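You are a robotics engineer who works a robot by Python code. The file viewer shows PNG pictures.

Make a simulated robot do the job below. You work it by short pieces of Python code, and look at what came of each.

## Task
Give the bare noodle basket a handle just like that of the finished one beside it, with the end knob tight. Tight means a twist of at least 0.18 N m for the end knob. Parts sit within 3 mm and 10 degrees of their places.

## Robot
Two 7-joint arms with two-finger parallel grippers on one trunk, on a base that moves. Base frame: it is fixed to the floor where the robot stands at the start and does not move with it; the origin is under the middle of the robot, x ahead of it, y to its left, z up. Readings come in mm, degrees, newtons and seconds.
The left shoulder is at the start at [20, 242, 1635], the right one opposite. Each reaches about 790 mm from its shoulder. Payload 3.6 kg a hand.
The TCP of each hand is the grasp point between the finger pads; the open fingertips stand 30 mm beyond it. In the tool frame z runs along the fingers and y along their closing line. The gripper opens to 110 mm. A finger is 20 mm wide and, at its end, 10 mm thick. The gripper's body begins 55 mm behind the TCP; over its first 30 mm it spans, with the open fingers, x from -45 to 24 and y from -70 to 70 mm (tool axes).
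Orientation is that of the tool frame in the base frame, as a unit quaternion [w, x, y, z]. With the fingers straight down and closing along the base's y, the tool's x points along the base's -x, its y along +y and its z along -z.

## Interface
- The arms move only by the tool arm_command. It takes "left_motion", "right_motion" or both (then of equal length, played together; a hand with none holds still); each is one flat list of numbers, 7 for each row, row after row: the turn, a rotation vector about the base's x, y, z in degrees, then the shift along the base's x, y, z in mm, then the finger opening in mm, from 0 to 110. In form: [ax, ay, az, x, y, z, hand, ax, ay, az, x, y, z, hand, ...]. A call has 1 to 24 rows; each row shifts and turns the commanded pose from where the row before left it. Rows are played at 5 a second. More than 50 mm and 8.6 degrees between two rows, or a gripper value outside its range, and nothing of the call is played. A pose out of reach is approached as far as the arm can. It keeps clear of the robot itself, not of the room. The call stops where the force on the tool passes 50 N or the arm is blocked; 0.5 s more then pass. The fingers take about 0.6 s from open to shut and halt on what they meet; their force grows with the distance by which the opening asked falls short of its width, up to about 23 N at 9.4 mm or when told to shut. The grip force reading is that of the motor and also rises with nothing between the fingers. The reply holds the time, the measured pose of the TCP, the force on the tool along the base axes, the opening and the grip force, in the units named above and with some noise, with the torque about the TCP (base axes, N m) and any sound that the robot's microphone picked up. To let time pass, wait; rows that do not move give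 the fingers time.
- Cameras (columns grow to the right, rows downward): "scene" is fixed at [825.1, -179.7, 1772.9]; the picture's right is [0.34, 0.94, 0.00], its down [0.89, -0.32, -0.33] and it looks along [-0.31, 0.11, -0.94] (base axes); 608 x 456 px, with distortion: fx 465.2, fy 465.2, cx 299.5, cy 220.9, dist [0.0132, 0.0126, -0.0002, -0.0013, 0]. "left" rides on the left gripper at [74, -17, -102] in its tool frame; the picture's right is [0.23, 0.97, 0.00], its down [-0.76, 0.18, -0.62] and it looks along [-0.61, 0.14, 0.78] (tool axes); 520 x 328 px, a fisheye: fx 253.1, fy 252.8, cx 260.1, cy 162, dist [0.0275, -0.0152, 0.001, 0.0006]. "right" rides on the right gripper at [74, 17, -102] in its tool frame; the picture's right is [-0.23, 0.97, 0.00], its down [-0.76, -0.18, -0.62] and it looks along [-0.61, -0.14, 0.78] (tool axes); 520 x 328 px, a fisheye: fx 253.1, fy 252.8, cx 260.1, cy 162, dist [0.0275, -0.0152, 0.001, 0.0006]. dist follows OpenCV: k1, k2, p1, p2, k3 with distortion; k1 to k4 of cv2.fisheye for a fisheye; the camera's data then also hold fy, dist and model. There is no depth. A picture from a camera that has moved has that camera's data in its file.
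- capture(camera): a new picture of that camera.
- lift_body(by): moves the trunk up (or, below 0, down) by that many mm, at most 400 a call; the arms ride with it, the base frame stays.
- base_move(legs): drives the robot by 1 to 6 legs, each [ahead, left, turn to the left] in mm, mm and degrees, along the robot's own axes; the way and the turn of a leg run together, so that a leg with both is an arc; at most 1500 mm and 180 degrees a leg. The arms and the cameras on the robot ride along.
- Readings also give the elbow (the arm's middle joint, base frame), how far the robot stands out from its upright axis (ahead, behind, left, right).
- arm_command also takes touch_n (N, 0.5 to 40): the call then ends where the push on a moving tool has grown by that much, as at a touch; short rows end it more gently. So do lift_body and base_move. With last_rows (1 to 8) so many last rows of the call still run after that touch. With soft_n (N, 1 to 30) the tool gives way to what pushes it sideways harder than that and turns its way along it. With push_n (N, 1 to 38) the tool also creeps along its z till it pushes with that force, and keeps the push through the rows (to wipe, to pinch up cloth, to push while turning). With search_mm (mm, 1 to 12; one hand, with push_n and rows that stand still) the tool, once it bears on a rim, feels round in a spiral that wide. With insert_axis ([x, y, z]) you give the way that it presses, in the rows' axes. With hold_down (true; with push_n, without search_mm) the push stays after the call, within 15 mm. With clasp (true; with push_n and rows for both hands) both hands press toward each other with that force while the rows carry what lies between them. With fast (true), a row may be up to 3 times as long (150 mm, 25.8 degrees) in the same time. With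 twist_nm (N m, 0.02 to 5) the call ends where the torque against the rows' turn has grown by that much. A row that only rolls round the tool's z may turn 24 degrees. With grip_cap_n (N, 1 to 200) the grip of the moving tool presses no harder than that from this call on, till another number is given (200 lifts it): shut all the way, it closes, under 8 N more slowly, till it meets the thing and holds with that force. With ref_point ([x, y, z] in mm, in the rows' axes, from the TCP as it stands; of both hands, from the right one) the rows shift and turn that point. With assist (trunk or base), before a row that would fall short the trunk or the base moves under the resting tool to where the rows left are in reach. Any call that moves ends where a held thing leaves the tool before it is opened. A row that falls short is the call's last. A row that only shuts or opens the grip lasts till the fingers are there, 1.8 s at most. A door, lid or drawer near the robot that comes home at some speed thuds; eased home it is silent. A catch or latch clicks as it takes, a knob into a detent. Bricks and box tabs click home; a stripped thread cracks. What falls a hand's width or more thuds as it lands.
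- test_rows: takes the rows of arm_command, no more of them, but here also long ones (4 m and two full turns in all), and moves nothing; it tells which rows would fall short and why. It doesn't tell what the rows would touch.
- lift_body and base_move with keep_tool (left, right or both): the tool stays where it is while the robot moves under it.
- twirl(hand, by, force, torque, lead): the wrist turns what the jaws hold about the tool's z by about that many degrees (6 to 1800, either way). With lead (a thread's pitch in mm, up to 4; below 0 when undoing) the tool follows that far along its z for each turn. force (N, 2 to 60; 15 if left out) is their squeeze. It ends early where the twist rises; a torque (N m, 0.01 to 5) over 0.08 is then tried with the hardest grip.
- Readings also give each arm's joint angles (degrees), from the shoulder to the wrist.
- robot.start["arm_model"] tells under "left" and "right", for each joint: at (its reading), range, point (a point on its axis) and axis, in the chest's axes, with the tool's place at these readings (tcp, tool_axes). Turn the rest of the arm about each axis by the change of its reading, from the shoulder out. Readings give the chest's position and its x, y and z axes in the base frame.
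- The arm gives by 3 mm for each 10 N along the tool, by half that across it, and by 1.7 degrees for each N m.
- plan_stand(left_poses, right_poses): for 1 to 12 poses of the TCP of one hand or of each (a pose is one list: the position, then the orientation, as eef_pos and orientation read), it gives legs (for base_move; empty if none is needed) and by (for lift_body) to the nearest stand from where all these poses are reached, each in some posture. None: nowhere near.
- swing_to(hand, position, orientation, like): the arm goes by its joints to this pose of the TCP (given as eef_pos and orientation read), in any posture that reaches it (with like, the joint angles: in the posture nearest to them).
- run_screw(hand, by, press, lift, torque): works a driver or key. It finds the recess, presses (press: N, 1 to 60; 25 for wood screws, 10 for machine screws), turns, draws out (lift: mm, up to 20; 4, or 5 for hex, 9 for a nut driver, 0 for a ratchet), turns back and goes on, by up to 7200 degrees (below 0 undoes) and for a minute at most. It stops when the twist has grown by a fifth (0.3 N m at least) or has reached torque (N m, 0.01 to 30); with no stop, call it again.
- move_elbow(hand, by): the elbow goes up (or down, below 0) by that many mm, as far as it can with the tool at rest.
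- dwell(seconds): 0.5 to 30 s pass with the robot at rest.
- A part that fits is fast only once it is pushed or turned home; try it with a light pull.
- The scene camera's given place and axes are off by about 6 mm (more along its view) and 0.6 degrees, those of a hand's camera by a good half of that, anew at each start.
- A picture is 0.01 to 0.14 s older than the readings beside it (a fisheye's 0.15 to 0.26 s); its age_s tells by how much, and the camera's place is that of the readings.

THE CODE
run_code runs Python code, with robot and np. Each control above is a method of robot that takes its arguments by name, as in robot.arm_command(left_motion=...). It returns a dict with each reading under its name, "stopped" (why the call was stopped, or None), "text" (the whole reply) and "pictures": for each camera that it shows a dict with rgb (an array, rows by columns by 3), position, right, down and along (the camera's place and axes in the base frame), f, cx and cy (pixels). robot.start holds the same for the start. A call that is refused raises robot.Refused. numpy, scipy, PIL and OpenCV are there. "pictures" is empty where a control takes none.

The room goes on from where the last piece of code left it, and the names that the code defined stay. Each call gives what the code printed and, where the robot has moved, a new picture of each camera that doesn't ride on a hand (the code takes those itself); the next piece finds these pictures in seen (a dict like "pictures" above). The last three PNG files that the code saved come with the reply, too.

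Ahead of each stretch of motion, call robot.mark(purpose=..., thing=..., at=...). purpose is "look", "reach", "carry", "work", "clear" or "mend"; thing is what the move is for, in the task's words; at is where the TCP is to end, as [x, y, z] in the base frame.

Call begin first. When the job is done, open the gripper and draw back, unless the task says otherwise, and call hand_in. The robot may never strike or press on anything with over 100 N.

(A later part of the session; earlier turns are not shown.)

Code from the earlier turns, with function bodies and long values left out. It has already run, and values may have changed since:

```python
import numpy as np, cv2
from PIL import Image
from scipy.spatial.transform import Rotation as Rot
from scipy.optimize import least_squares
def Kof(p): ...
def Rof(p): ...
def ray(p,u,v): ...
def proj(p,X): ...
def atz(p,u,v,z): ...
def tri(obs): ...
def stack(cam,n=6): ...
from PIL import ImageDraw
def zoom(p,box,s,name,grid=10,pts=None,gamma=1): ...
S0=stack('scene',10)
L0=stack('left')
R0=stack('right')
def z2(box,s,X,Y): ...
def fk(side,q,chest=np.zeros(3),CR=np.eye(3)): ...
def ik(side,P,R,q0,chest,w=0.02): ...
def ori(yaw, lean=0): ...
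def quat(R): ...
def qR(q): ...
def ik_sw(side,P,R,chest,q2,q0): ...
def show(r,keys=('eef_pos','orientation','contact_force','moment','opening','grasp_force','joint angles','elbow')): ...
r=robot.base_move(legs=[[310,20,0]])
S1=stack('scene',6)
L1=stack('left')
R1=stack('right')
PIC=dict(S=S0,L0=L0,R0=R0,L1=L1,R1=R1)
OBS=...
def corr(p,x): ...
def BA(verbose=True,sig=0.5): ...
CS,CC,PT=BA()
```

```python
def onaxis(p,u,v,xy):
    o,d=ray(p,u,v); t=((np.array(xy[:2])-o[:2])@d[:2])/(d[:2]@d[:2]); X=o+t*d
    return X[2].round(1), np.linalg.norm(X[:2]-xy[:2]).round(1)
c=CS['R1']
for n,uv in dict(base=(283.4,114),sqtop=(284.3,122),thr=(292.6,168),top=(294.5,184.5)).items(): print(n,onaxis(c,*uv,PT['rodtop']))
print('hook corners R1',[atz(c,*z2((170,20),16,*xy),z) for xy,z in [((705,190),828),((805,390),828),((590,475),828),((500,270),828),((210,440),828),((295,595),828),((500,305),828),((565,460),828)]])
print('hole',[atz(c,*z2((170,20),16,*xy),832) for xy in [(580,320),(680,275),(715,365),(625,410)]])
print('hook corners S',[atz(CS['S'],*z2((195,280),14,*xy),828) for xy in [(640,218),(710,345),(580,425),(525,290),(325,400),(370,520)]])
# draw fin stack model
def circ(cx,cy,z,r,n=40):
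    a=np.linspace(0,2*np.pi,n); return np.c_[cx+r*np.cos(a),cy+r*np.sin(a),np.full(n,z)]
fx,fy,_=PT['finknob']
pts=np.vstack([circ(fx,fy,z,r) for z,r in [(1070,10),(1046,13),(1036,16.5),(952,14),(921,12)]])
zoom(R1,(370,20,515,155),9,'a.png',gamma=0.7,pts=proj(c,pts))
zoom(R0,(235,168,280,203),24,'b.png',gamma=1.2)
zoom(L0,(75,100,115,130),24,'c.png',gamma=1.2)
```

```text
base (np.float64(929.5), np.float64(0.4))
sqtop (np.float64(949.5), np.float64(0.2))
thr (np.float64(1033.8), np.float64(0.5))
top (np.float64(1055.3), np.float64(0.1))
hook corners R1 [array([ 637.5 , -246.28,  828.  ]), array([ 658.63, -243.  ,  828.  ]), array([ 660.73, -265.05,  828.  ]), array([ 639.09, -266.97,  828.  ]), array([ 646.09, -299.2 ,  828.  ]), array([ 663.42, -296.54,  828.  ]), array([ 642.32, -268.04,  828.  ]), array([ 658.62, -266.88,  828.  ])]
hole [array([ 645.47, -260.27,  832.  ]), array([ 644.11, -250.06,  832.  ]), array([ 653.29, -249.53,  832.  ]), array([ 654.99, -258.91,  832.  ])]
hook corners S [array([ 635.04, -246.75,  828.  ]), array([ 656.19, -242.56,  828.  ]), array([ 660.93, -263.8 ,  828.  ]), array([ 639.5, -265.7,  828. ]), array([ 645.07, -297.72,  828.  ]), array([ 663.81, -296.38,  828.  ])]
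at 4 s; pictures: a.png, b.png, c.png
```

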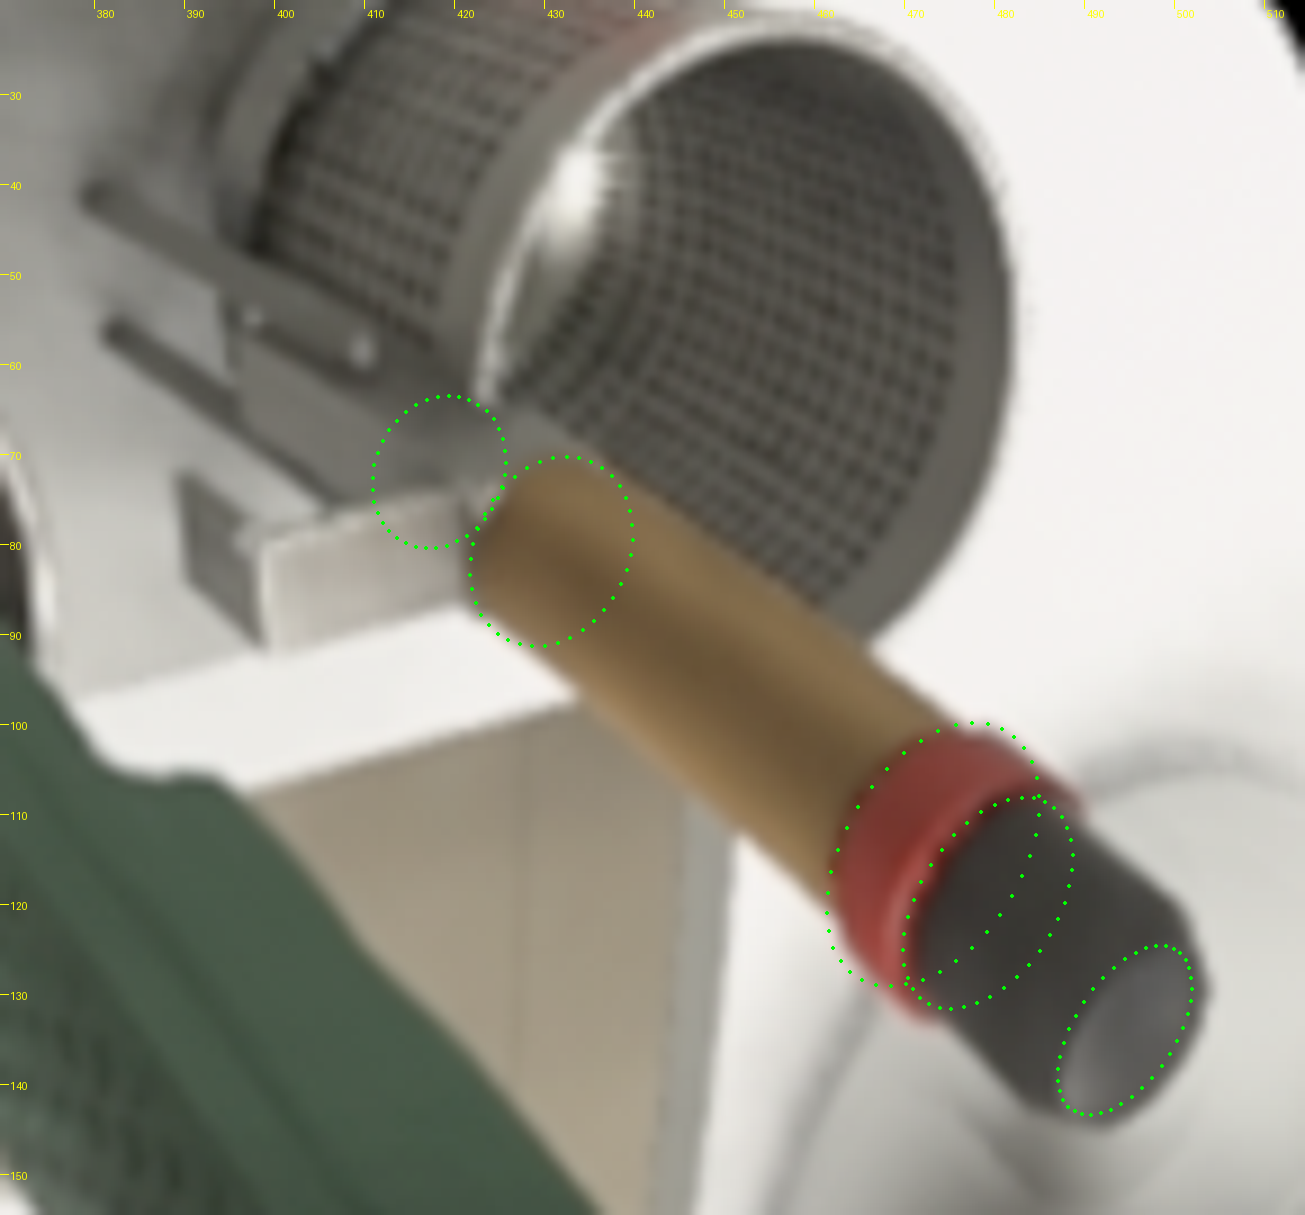

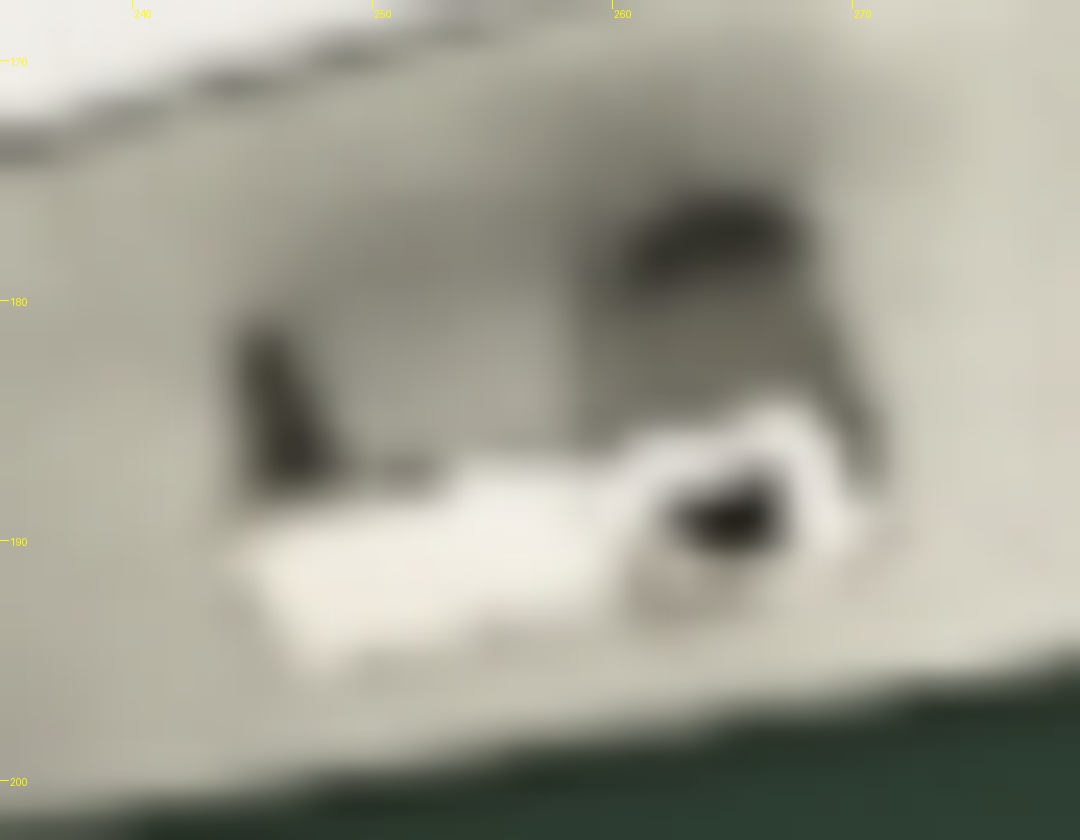

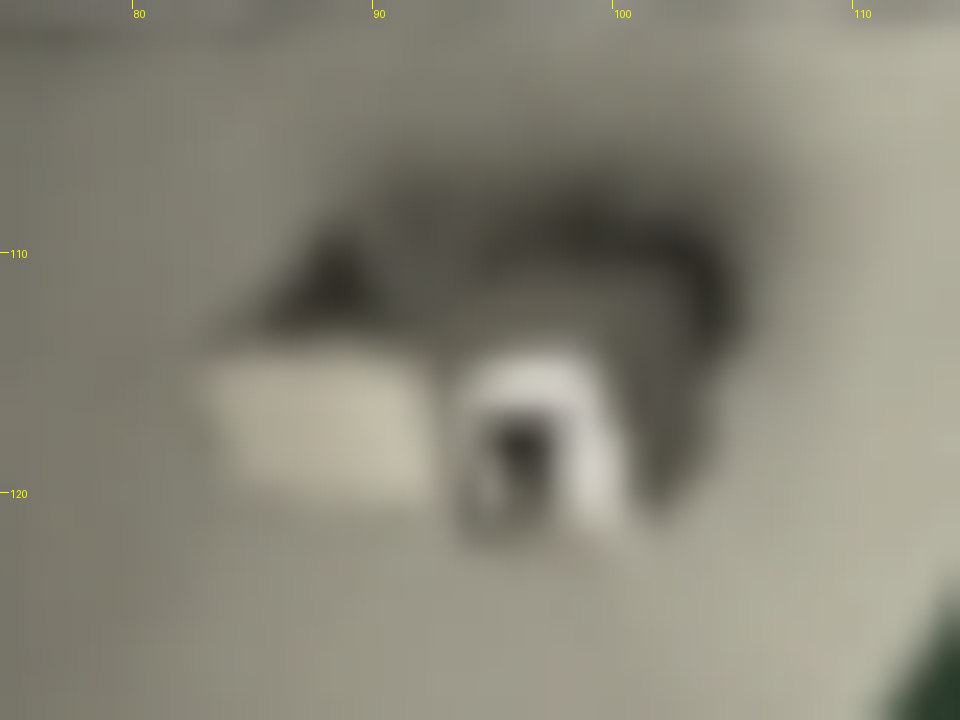

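```python
from scipy.spatial.transform import Slerp
from scipy.interpolate import PchipInterpolator
def state(n=4):
    rs=[robot.capture(camera='scene') for i in range(n)]
    return rs
t=robot.capture(camera='right'); print([k for k in t.keys()])
LAST=r
def pose(side,r=None):
    r=r or LAST
    return np.array(r[side+'_eef_pos'],float), qR(r[side+'_orientation'])
def plan(side,wps,n=None,step=35,astep=7,start=None,g0=None,ease=True):
    # wps: list of (P,R,grip); smooth path through them
    P0,R0_=start if start is not None else pose(side)
    g0=min(110,LAST[side+'_opening']) if g0 is None else g0
    Ps=np.array([P0]+[np.array(w[0],float) for w in wps]); Rs=Rot.from_matrix([R0_]+[w[1] for w in wps]); G=[g0]+[w[2] for w in wps]
    d=[max(np.linalg.norm(Ps[i+1]-Ps[i])/step,np.degrees((Rs[i+1]*Rs[i].inv()).magnitude())/astep,1e-3) for i in range(len(wps))]
    s=np.r_[0,np.cumsum(d)]
    if n is None: n=int(np.ceil(s[-1]*(1.2 if ease else 1)))
    n=max(n,1)
    u=np.linspace(0,1,n+1)
    if ease and n>3:
        w=np.ones(n); w[0]=w[-1]=0.45
        if n>6: w[1]=w[-2]=0.85
        u=np.r_[0,np.cumsum(w)]/w.sum()
    ss=np.clip(u*s[-1],0,s[-1])
    P=PchipInterpolator(s,Ps)(ss) if len(wps)>1 else np.array([Ps[0]+(Ps[1]-Ps[0])*x for x in u])
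    R=Slerp(s,Rs)(ss); g=np.interp(ss,s,G)
    rows=[]
    for i in range(n):
        rows.append(list(np.degrees((R[i+1]*R[i].inv()).as_rotvec()))+list(P[i+1]-P[i])+[float(np.clip(g[i+1],0,110))])
    return np.array(rows)
def flat(rows): return [round(float(x),3) for x in np.ravel(rows)]
def brief(r,sides=('left','right')):
    print('t',r['time_s'],'stopped:',r['stopped'])
    for s in sides:
        R=qR(r[s+'_orientation'])
        print(s,r[s+'_eef_pos'],'z',R[:,2].round(3).tolist(),'y',R[:,1].round(3).tolist(),'F',r[s+'_contact_force'],'M',r[s+'_moment'],'open',r[s+'_opening'],r[s+'_grasp_force'],'\n   q',r[s+'_joint angles'],'elbow',r[s+'_elbow'])
    known=('time_s','left_','right_','trunk','robot x','stands','chest')
    for l in r['text'].split('\n'):
        if not l.startswith(known): print('  #',l)
    print('chest',r['chest position'])
def go(left=None,right=None,**kw):
    global LAST
    a={}
    if left is not None: a['left_motion']=flat(left)
    if right is not None: a['right_motion']=flat(right)
    LAST=robot.arm_command(**a,**kw)
    brief(LAST,[s for s,x in (('left',left),('right',right)) if x is not None])
    return LAST
rr=plan('right',[([576,-282,1088],ori(9,45),80)],n=8)
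ll=plan('left',[([578,100,1115],ori(-3,20),60)],n=8)
print(robot.test_rows(left_motion=flat(ll),right_motion=flat(rr))['text'])
```

```text
['stopped', 'text', 'taken', 'pictures']
every row is in reach
at 4 s; pictures: scene
```

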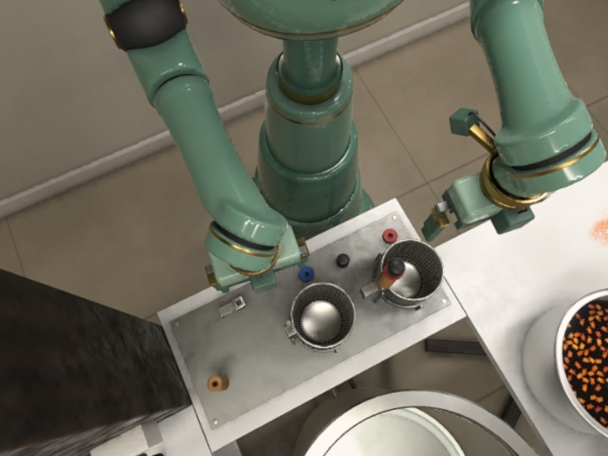

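```python
robot.mark(purpose='reach',thing='hook for the bare basket',at=[576,-282,1088])
go(left=ll,right=rr)
S2=stack('scene',4);L2=stack('left');R2=stack('right')
Image.fromarray(L2['rgb']).resize((1300,820),Image.BICUBIC).save('left.png')
Image.fromarray(R2['rgb']).resize((1300,820),Image.BICUBIC).save('right.png')
```

```text
t 6.7 stopped: None
left [577.3, 100.8, 1116.0] z [0.337, -0.017, -0.941] y [0.055, 0.999, 0.001] F [0.8, 0.0, 0.0] M [-0.02, 0.0, -0.03] open 60.0 0.1 
   q [-7.6, 13.2, -44.7, 104.3, 16.5, -89.9, 71.9] elbow [314.5, 314.2, 1326.2]
right [576.2, -282.0, 1087.8] z [0.699, 0.112, -0.707] y [-0.159, 0.987, -0.001] F [0.3, 0.2, -0.8] M [-0.01, -0.03, 0.02] open 79.5 0.0 
   q [-31.8, 24.6, -8.6, 98.8, 16.3, -21.3, 13.9] elbow [202.6, -347.4, 1378.6]
  # left joints allow a turn about the tool's z of: [330.0, -60.0]
  # right joints allow a turn about the tool's z of: [120.0, -330.0]
chest [311.5, 19.7, 1634.9]
at 7 s; pictures: scene, left.png, right.png
```

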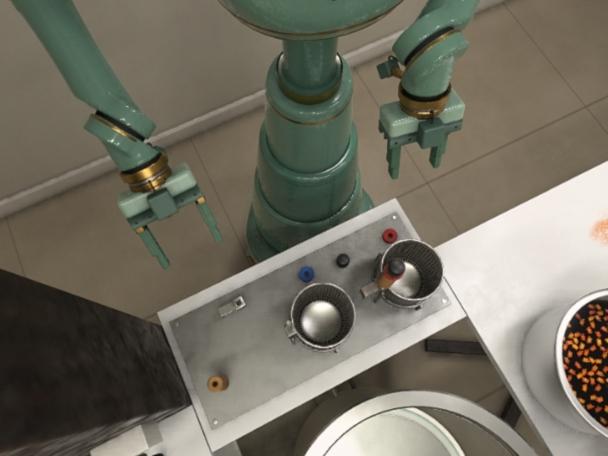

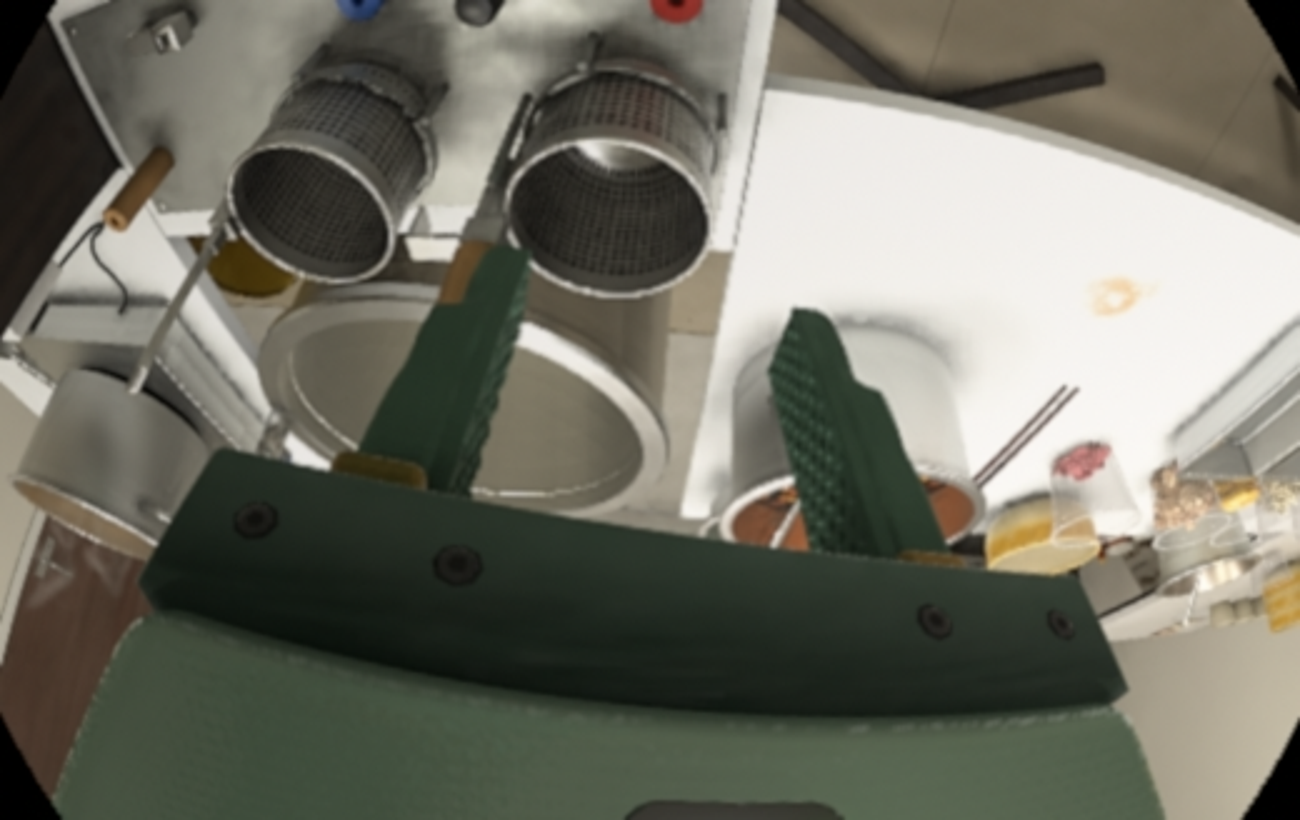

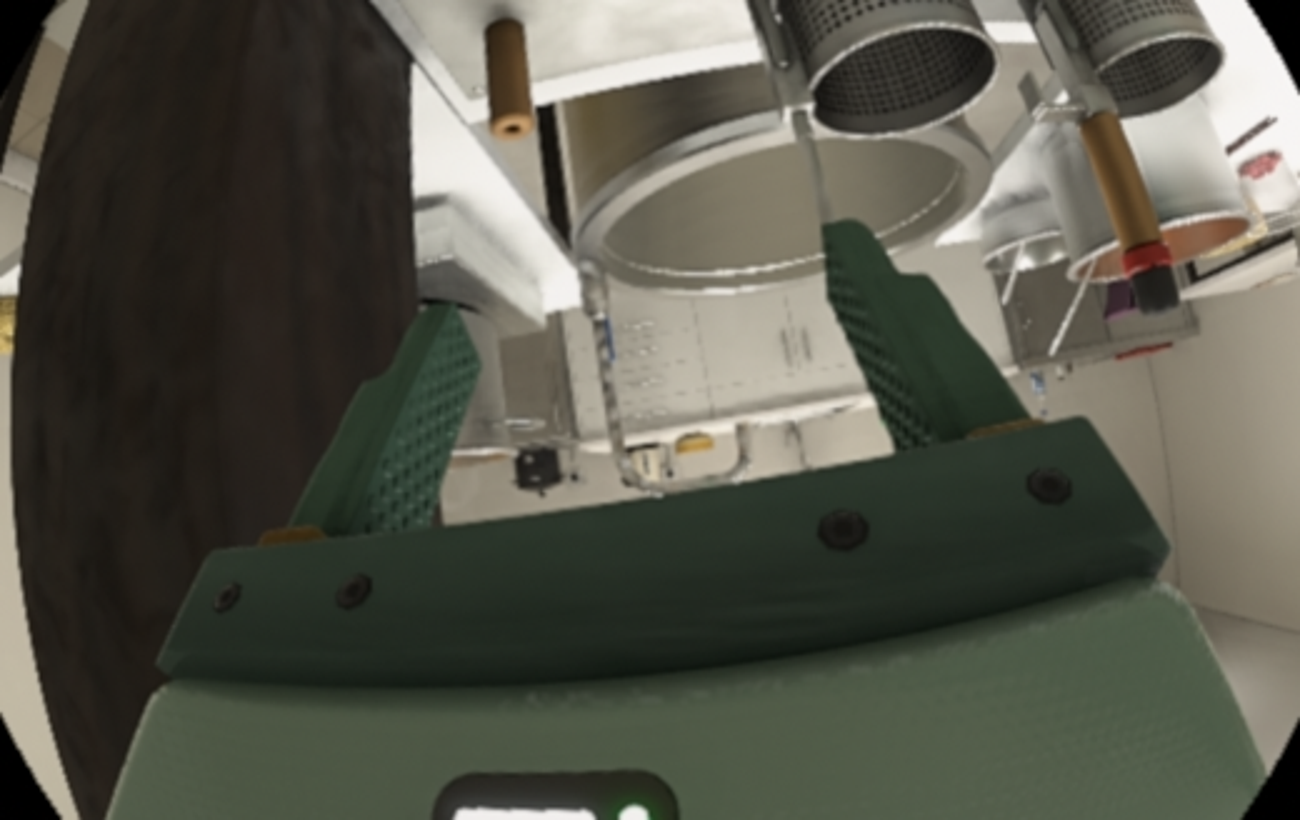

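```python
robot.mark(purpose='reach',thing='hook for the bare basket',at=[576,-282,903])
LAST=robot.lift_body(by=-185); brief(LAST)
S3=stack('scene',4);L3=stack('left');R3=stack('right')
Image.fromarray(L3['rgb']).resize((1300,820),Image.BICUBIC).save('left.png')
Image.fromarray(R3['rgb']).resize((1300,820),Image.BICUBIC).save('right.png')
```

```text
t 9.4 stopped: None
left [578.6, 99.8, 932.9] z [0.338, -0.017, -0.941] y [0.055, 0.999, 0.001] F [-0.1, -0.9, -0.8] M [-0.03, 0.04, -0.04] open 60.0 0.0 
   q [-7.2, 13.2, -45.0, 104.3, 16.0, -89.6, 72.1] elbow [317.6, 312.4, 1144.8]
right [576.1, -283.3, 904.0] z [0.699, 0.112, -0.707] y [-0.159, 0.987, -0.001] F [0.3, 0.0, -0.2] M [-0.02, -0.01, 0.0] open 79.5 0.0 
   q [-31.5, 24.3, -8.5, 98.6, 16.0, -20.7, 13.5] elbow [201.5, -345.0, 1192.2]
chest [316.2, 18.2, 1452.0]
at 9 s; pictures: scene, left.png, right.png
```

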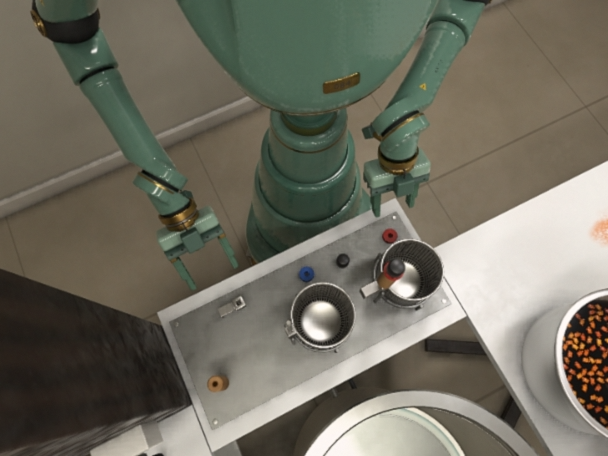

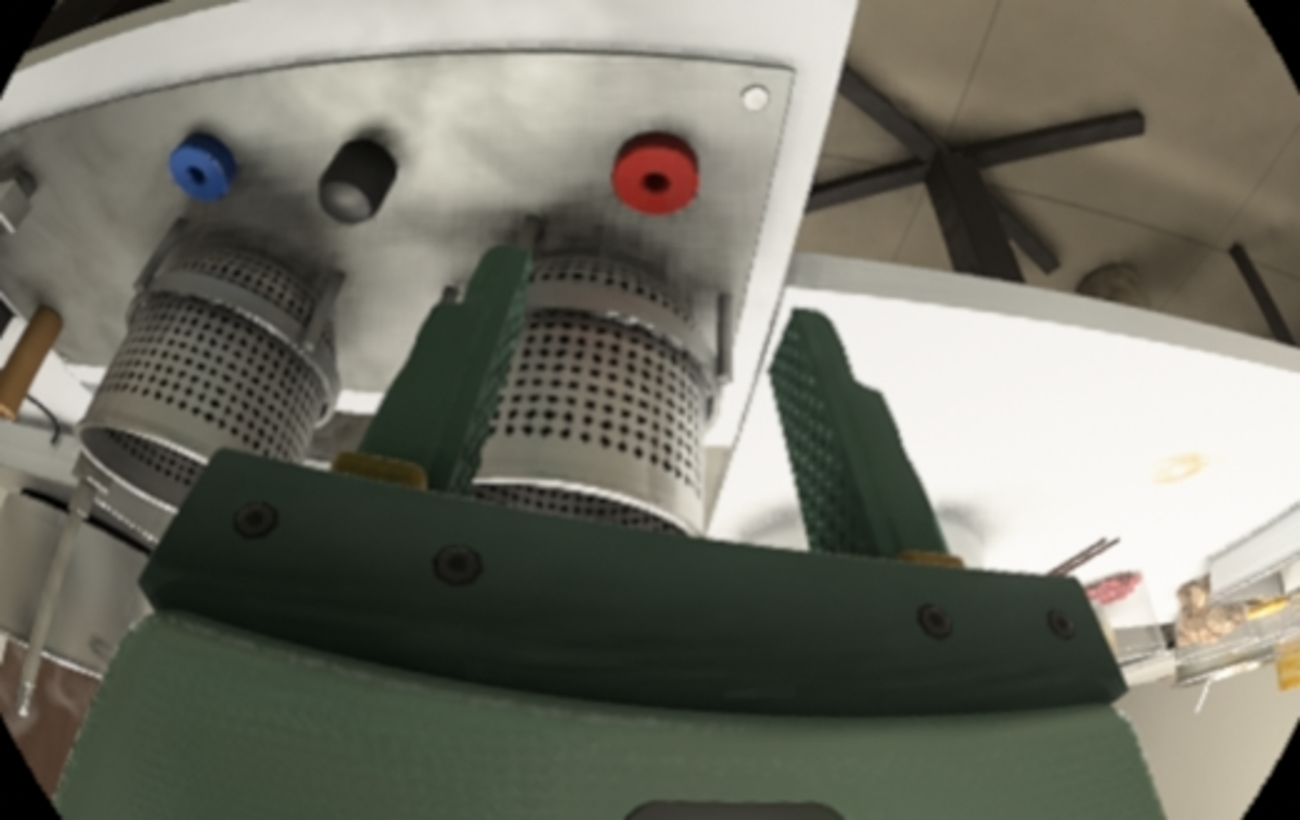

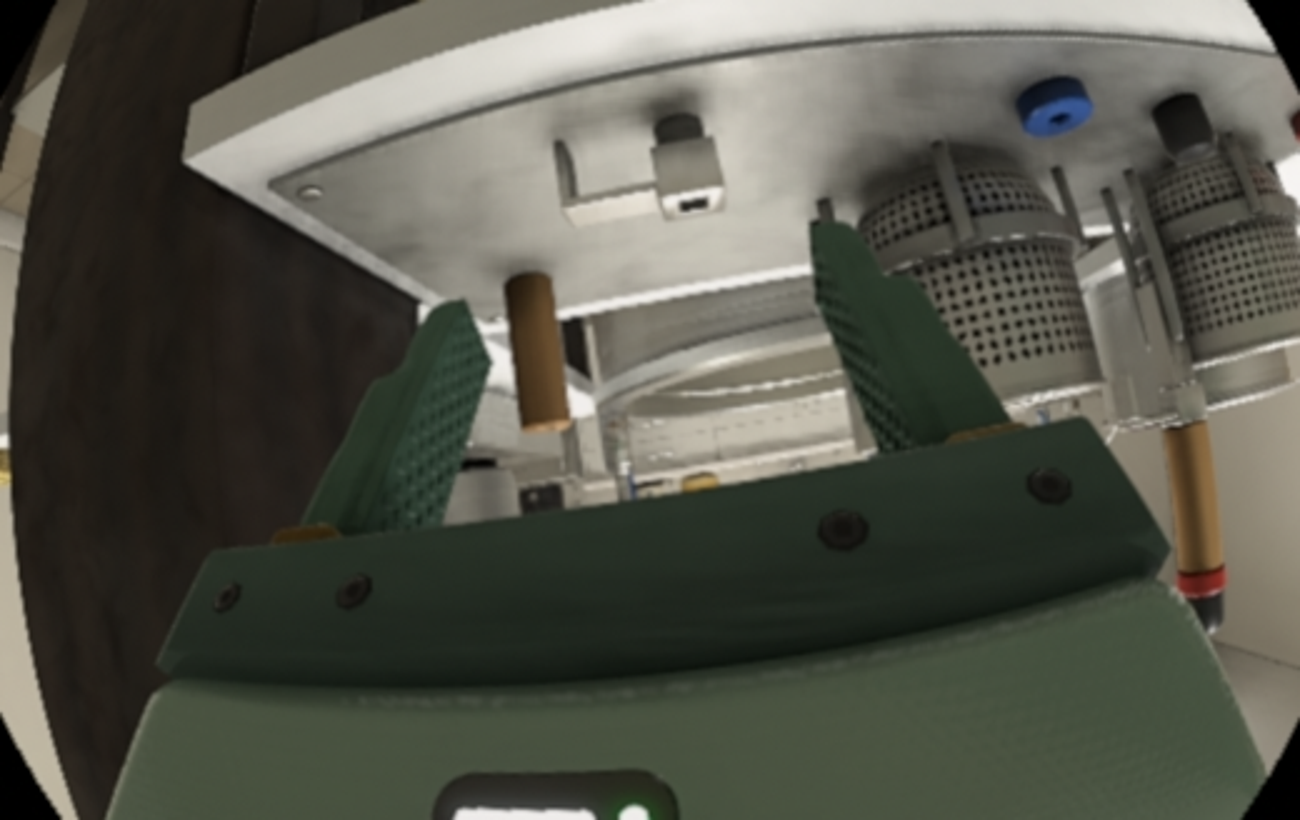

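```python
zoom(R3,(210,35,305,100),13,'a.png',gamma=0.8)
zoom(R3,(425,110,505,265),7,'b.png',gamma=1.0)
zoom(R2,(395,0,490,135),9,'c.png',gamma=1.0)
```

```text
at 9 s; pictures: a.png, b.png, c.png
```

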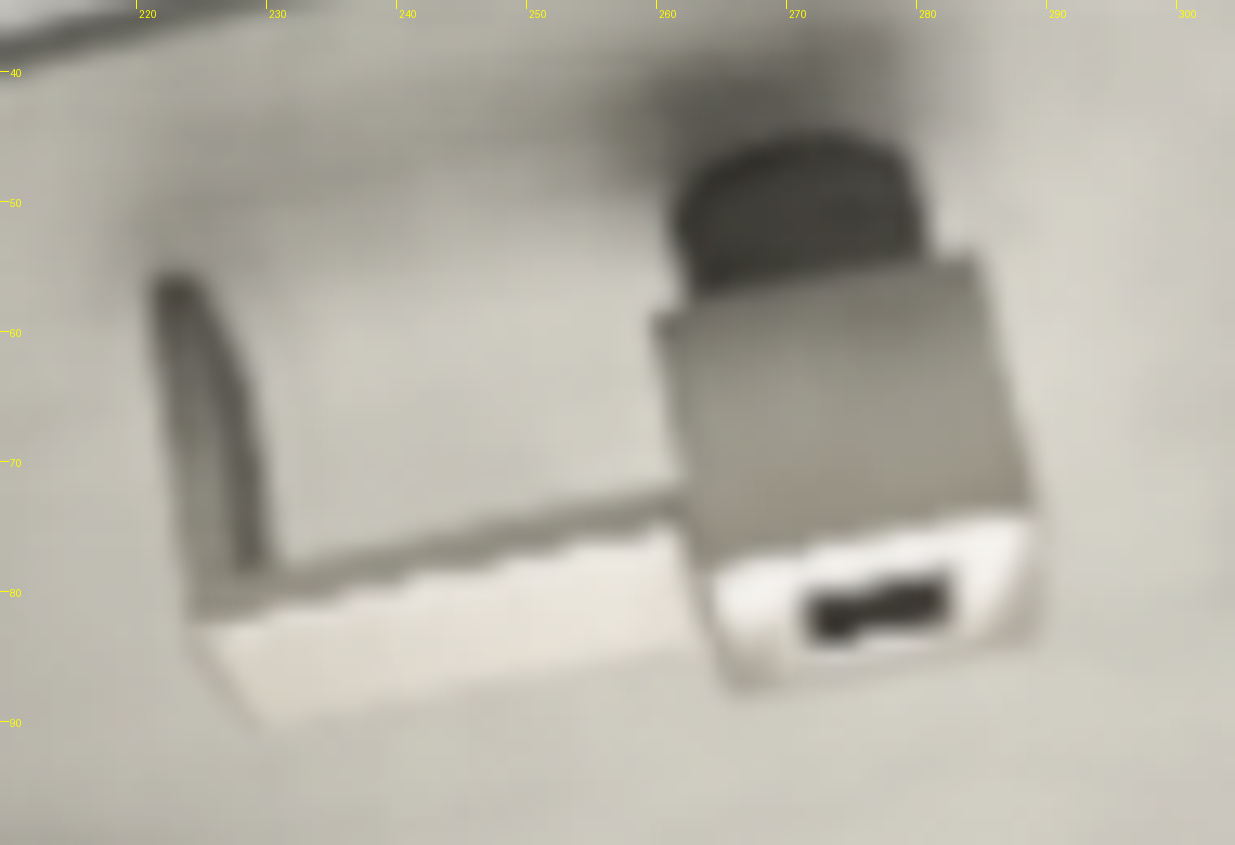

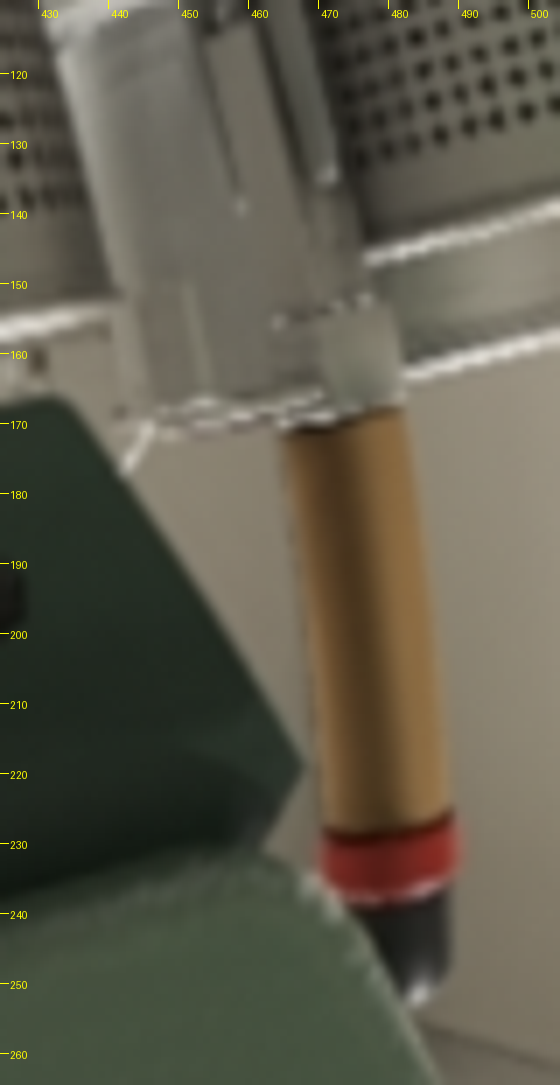

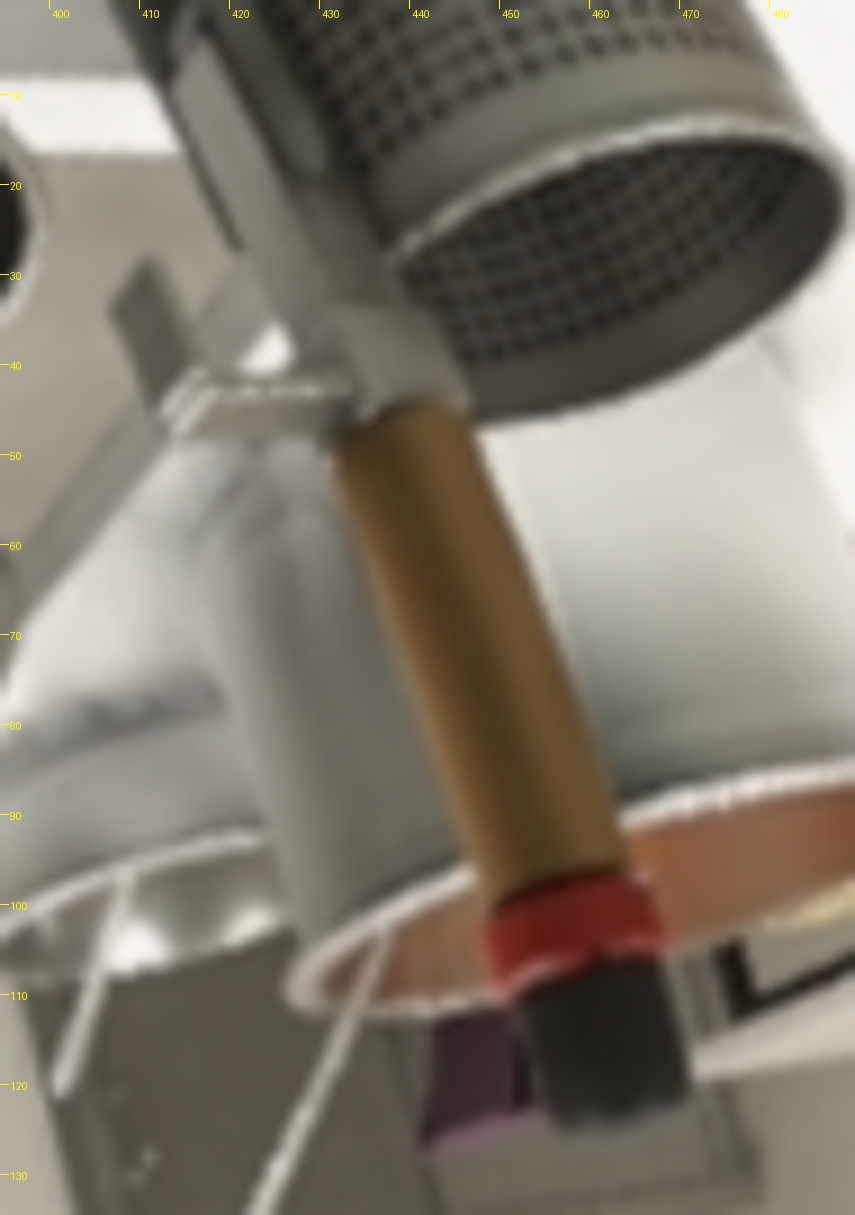

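```python
zoom(L2,(150,55,225,125),14,'a.png',gamma=1.0)
zoom(L2,(15,0,110,165),7,'b.png',gamma=1.0)
zoom(R2,(295,10,350,100),12,'c.png',gamma=1.0)
```

```text
at 9 s; pictures: a.png, b.png, c.png
```

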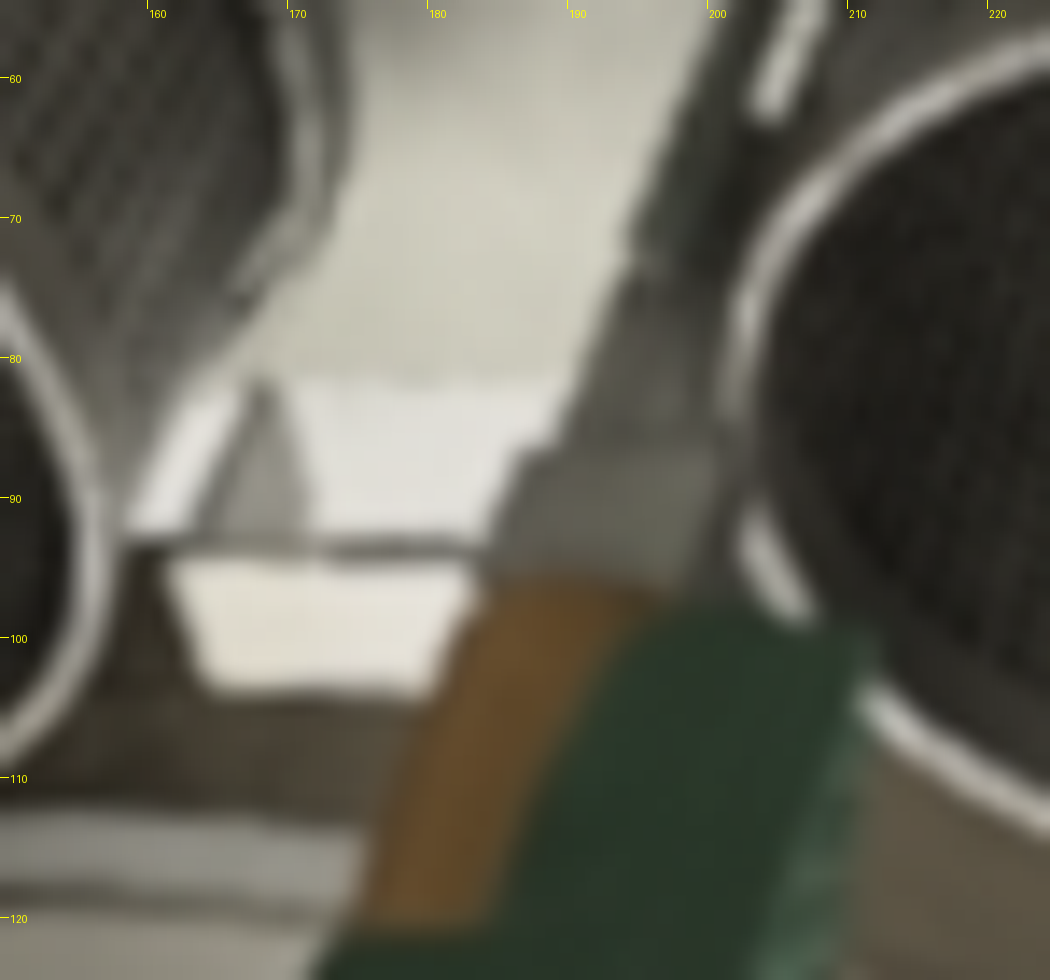

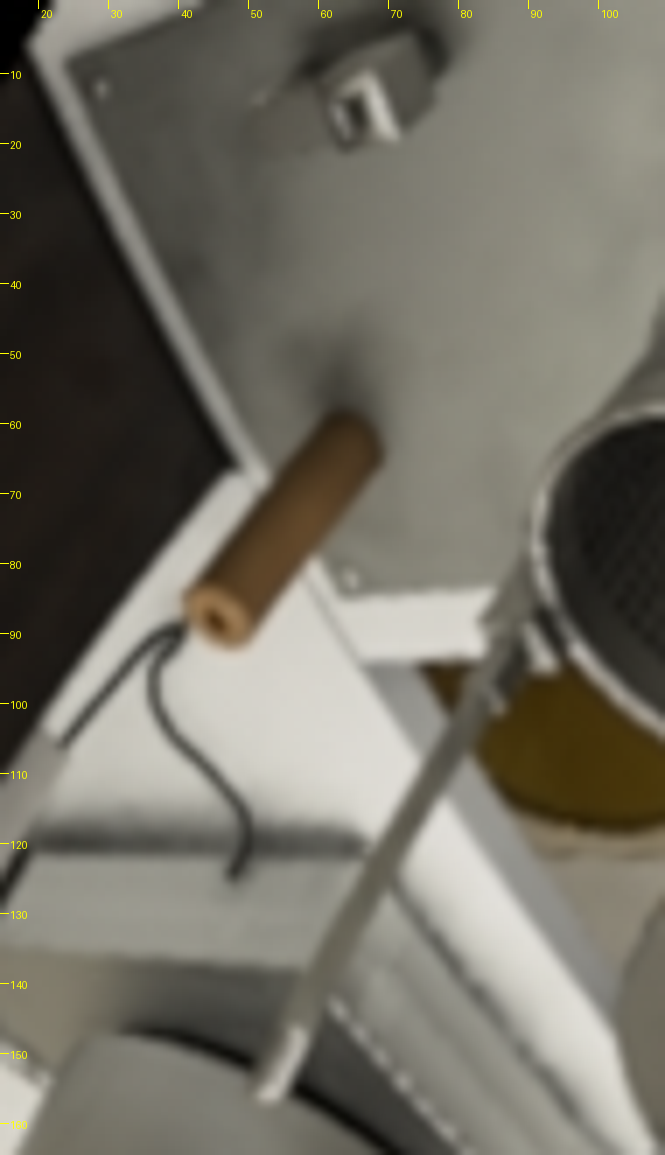

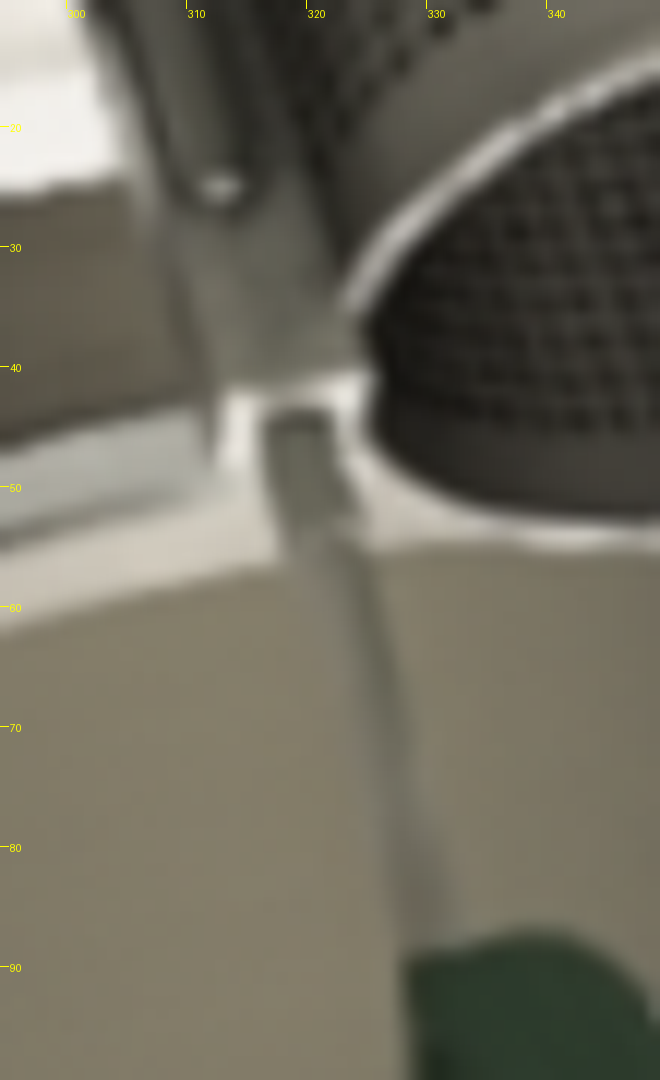

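```python
def sheet(items,name,h=14,s=10,cols=4):
    tiles=[]
    for k,n in items:
        cam=corr(PIC[k],CC[k[0]]); u,v=proj(cam,PT[n]) if isinstance(n,str) else proj(cam,n)
        u0,v0=int(round(u))-h,int(round(v))-h
        im=Image.fromarray(PIC[k]['rgb']).crop((u0,v0,u0+2*h+1,v0+2*h+1)).resize(((2*h+1)*s,)*2,Image.BICUBIC)
        d=ImageDraw.Draw(im)
        for x in range((u0//5+1)*5,u0+2*h+1,5):
            X=(x-u0+.5)*s; d.line([X,0,X,6],fill=(255,255,0)); d.text((X-6,7),str(x),fill=(255,255,0))
        for y in range((v0//5+1)*5,v0+2*h+1,5):
            Y=(y-v0+.5)*s; d.line([0,Y,6,Y],fill=(255,255,0)); d.text((8,Y-5),str(y),fill=(255,255,0))
        X,Y=(u-u0+.5)*s,(v-v0+.5)*s; d.ellipse([X-2,Y-2,X+2,Y+2],fill=(0,255,0))
        d.text((30,(2*h+1)*s-14),f'{k} {n if isinstance(n,str) else ""} {u:.1f},{v:.1f}',fill=(0,255,255))
        tiles.append(im)
    W=tiles[0].size[0]; rows=(len(tiles)+cols-1)//cols
    out=Image.new('RGB',(W*cols,W*rows))
    for i,t in enumerate(tiles): out.paste(t,((i%cols)*W,(i//cols)*W))
    out.save(name)
PIC.update(L2=L2,R2=R2,L3=L3,R3=R3)
sheet([('R3',n) for n in ['sNR','cNR','hook','blue','wood','knob']]+[('R2',n) for n in ['wood','sFR','finknob','cFR']]+[('L3',n) for n in ['sNL','red']],'a.png')
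sheet([('L3',n) for n in ['blue','knob','rodtop','wood']]+[('L2',n) for n in ['hook','wood','sNR','sFR','rodtop','cNR','red','blue']],'b.png')
```

```text
at 9 s; pictures: a.png, b.png
```

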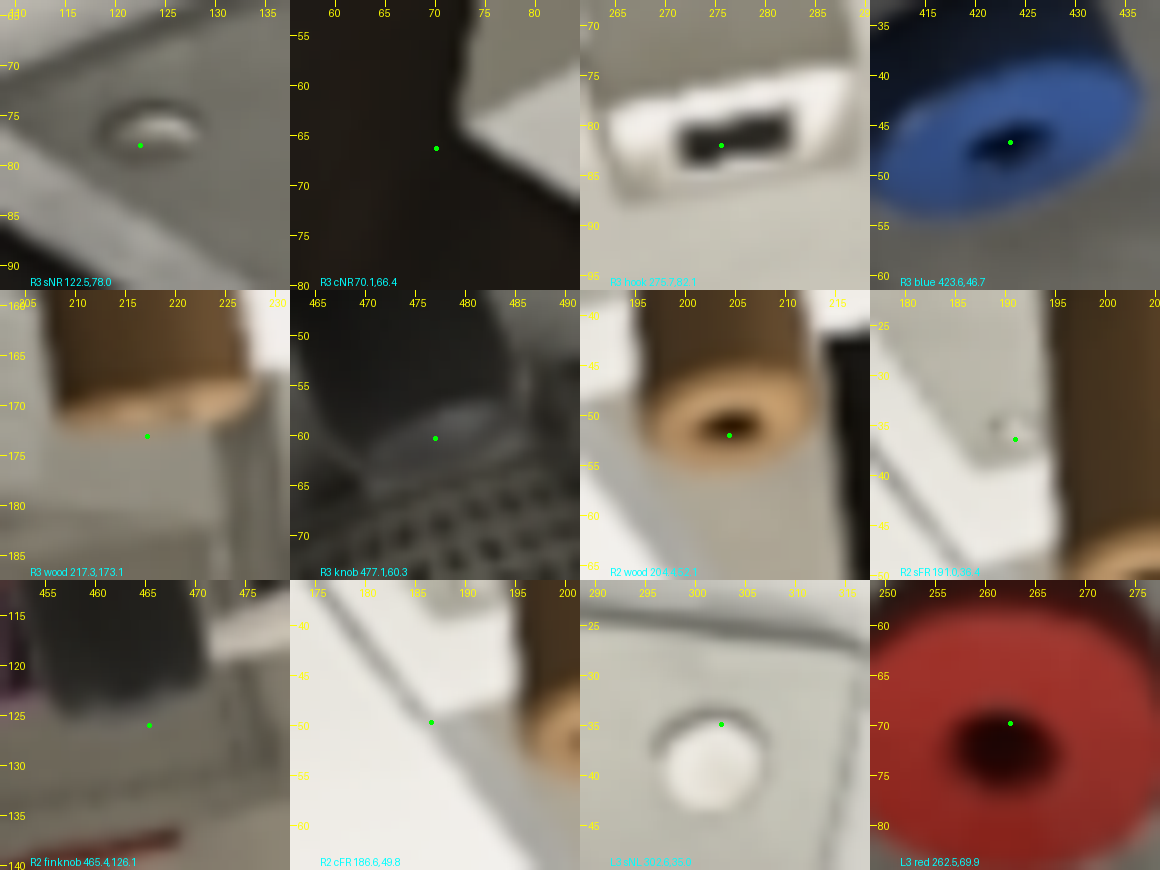

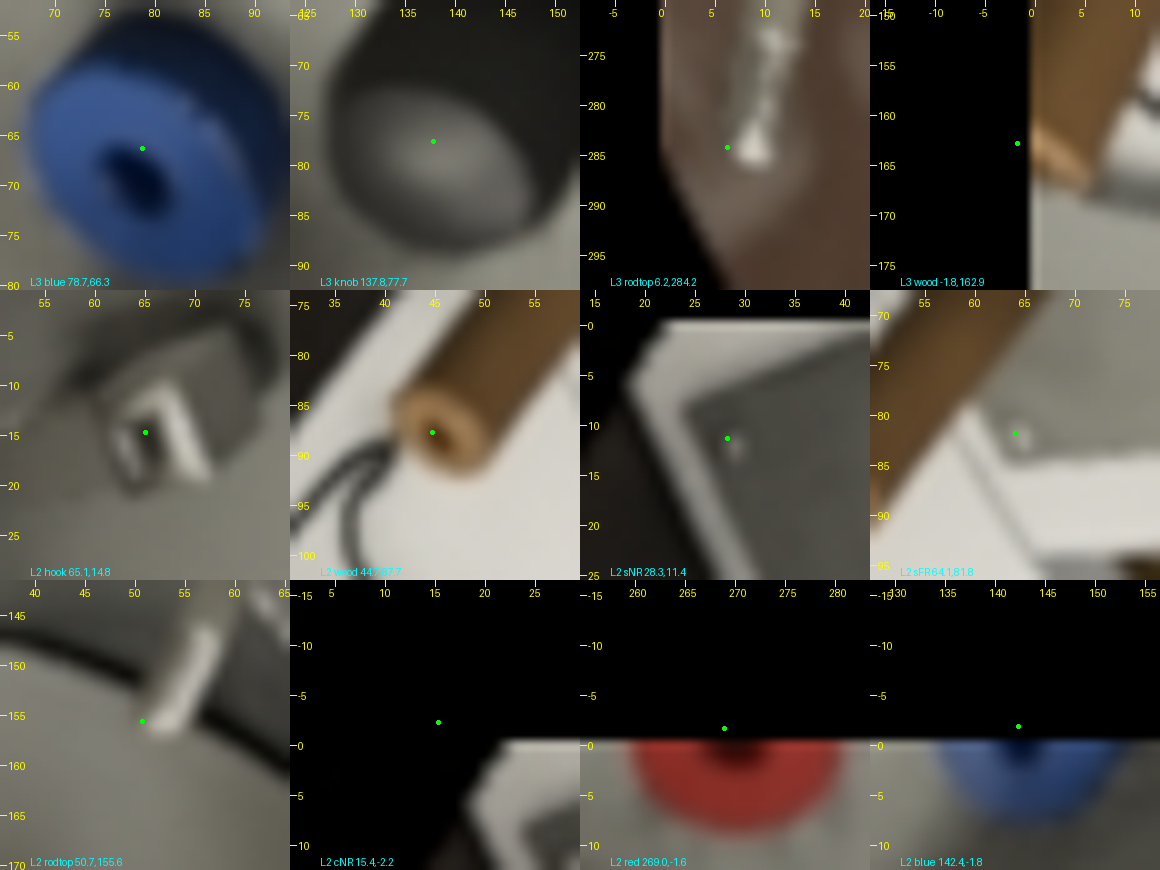

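```python
def add(k,**d):
    for n,uv in d.items(): OBS.setdefault(n,{})[k]=uv
add('R3',sNR=(124,77),cNR=(72.5,64.4),hook=(277.1,81.3),blue=(423.5,47.1),wood=(217.8,170.2),knob=(477.8,61.2))
add('R2',wood=(204.4,51.1),sFR=(190.8,36.2),cFR=(186.7,49.2))
add('L3',sNL=(301.7,39.2),red=(261.9,72.7),blue=(78.2,69.7),knob=(138.5,79.7),rodtop=(8.7,285.8))
add('L2',hook=(64.9,15.6),wood=(45.2,88.2),sNR=(29,12.2),sFR=(64.8,82.4),rodtop=(52.6,156.3))
CS,CC,PT=BA()
def fingerpts(side,r,op=None):
    P,R=pose(side,r); h=(op or r[side+'_opening'])/2
    pts=[]
    for sg in (-1,1):
        for x in (-10,10):
            for z in np.arange(-20,31,5): pts.append([x,sg*h,z])
        for x in np.arange(-10,11,2.5): pts.append([x,sg*h,30]); pts.append([x,sg*(h+10),30])
    return np.array(pts)@R.T+P
zoom(R3,(130,70,400,220),5,'a.png',gamma=0.6,pts=proj(CS['R3'],fingerpts('right',LAST)))
zoom(L3,(140,80,400,230),5,'b.png',gamma=0.6,pts=proj(CS['L3'],fingerpts('left',LAST)))
zoom(S3,(150,200,260,300),10,'c.png',gamma=0.7,pts=proj(CS['S'],fingerpts('right',LAST)))
```

```text
{'S': array([  1.15,  -3.54, -10.8 ,  -0.91,  -0.32,  -0.17]), 'L': array([-2.58, -0.72,  0.27, -0.22,  0.13,  0.18]), 'R': array([ 1.66,  1.73,  1.8 , -0.15,  0.41, -0.04])}
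sNR [ 645.83 -389.12  804.62] [1.4 2.  1.2] {'S': (0.0, 0.1), 'L0': (-0.2, 0.1), 'R0': (0.1, 0.1), 'R1': (-0.2, -0.1), 'R3': (0.2, -0.1), 'L2': (-0.6, 0.1)}
sFR [ 851.01 -365.14  804.59] [1.5 2.1 1.2] {'S': (-0.0, -0.1), 'R1': (-0.1, 0.1), 'L1': (-0.2, 0.2), 'R2': (0.3, -0.1), 'L2': (-0.2, -0.1)}
sNL [582.33 124.81 804.7 ] [1.4 2.  1.2] {'S': (0.1, 0.9), 'L0': (0.1, -0.3), 'R0': (-0.1, 0.7), 'L3': (0.2, -0.4)}
cNR [ 608.4  -423.05  799.35] [1.4 2.1 1.3] {'S': (-0.0, 0.2), 'L0': (0.3, 0.3), 'R0': (0.0, -0.2), 'R1': (0.2, -0.3), 'R3': (-0.2, 0.2)}
cNL [537.24 148.62 799.35] [1.5 2.1 1.3] {'S': (-0.1, -0.1), 'L0': (-0.1, 0.5), 'R0': (-0.0, -0.4)}
cFR [ 899.27 -386.1   799.37] [1.6 2.1 1.3] {'S': (0.1, 0.1), 'R1': (-0.1, -0.1), 'L1': (0.1, -0.1), 'R2': (-0.0, 0.0)}
hook [ 651.11 -253.75  835.84] [1.2 1.8 1.2] {'S': (-0.0, -0.3), 'L0': (0.3, 0.1), 'R0': (-0.0, -0.1), 'R1': (0.0, -0.1), 'R3': (-0.2, 0.2), 'L2': (0.4, 0.1)}
wood [ 787.23 -333.23  887.61] [1.3 1.9 1.2] {'S': (-0.2, 0.0), 'R1': (0.1, -0.0), 'L1': (0.5, -0.0), 'R3': (-0.1, 0.5), 'R2': (-0.1, -0.1), 'L2': (0.4, -0.2)}
rodtop [ 746.56 -172.99 1056.22] [1.1 1.7 1.1] {'S': (-0.0, -0.0), 'R1': (0.4, -0.1), 'L1': (0.1, 0.5), 'L3': (-0.3, -0.4), 'L2': (-0.5, 0.0)}
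finknob [ 723.35   15.12 1071.64] [1.1 1.7 1.2] {'S': (0.3, -0.5), 'R1': (-0.3, 0.0), 'L1': (-0.1, 0.1)}
blue [ 637.5  -101.86  815.94] [1.2 1.8 1.2] {'S': (-0.2, 0.1), 'R0': (-0.1, 0.4), 'R1': (-0.1, -0.1), 'R3': (0.1, 0.3), 'L3': (0.2, -0.4)}
red [618.49  97.08 816.86] [1.6 1.9 1.8] {'S': (-0.1, 0.0), 'L0': (-0.2, -0.1), 'L3': (0.1, 0.0)}
knob [636.77 -19.79 828.38] [1.2 1.8 1.3] {'S': (0.1, -0.1), 'L0': (-0.3, -0.5), 'R0': (0.9, -0.2), 'R3': (-0.2, -0.6), 'L3': (-0.2, 0.6)}
at 9 s; pictures: a.png, b.png, c.png
```

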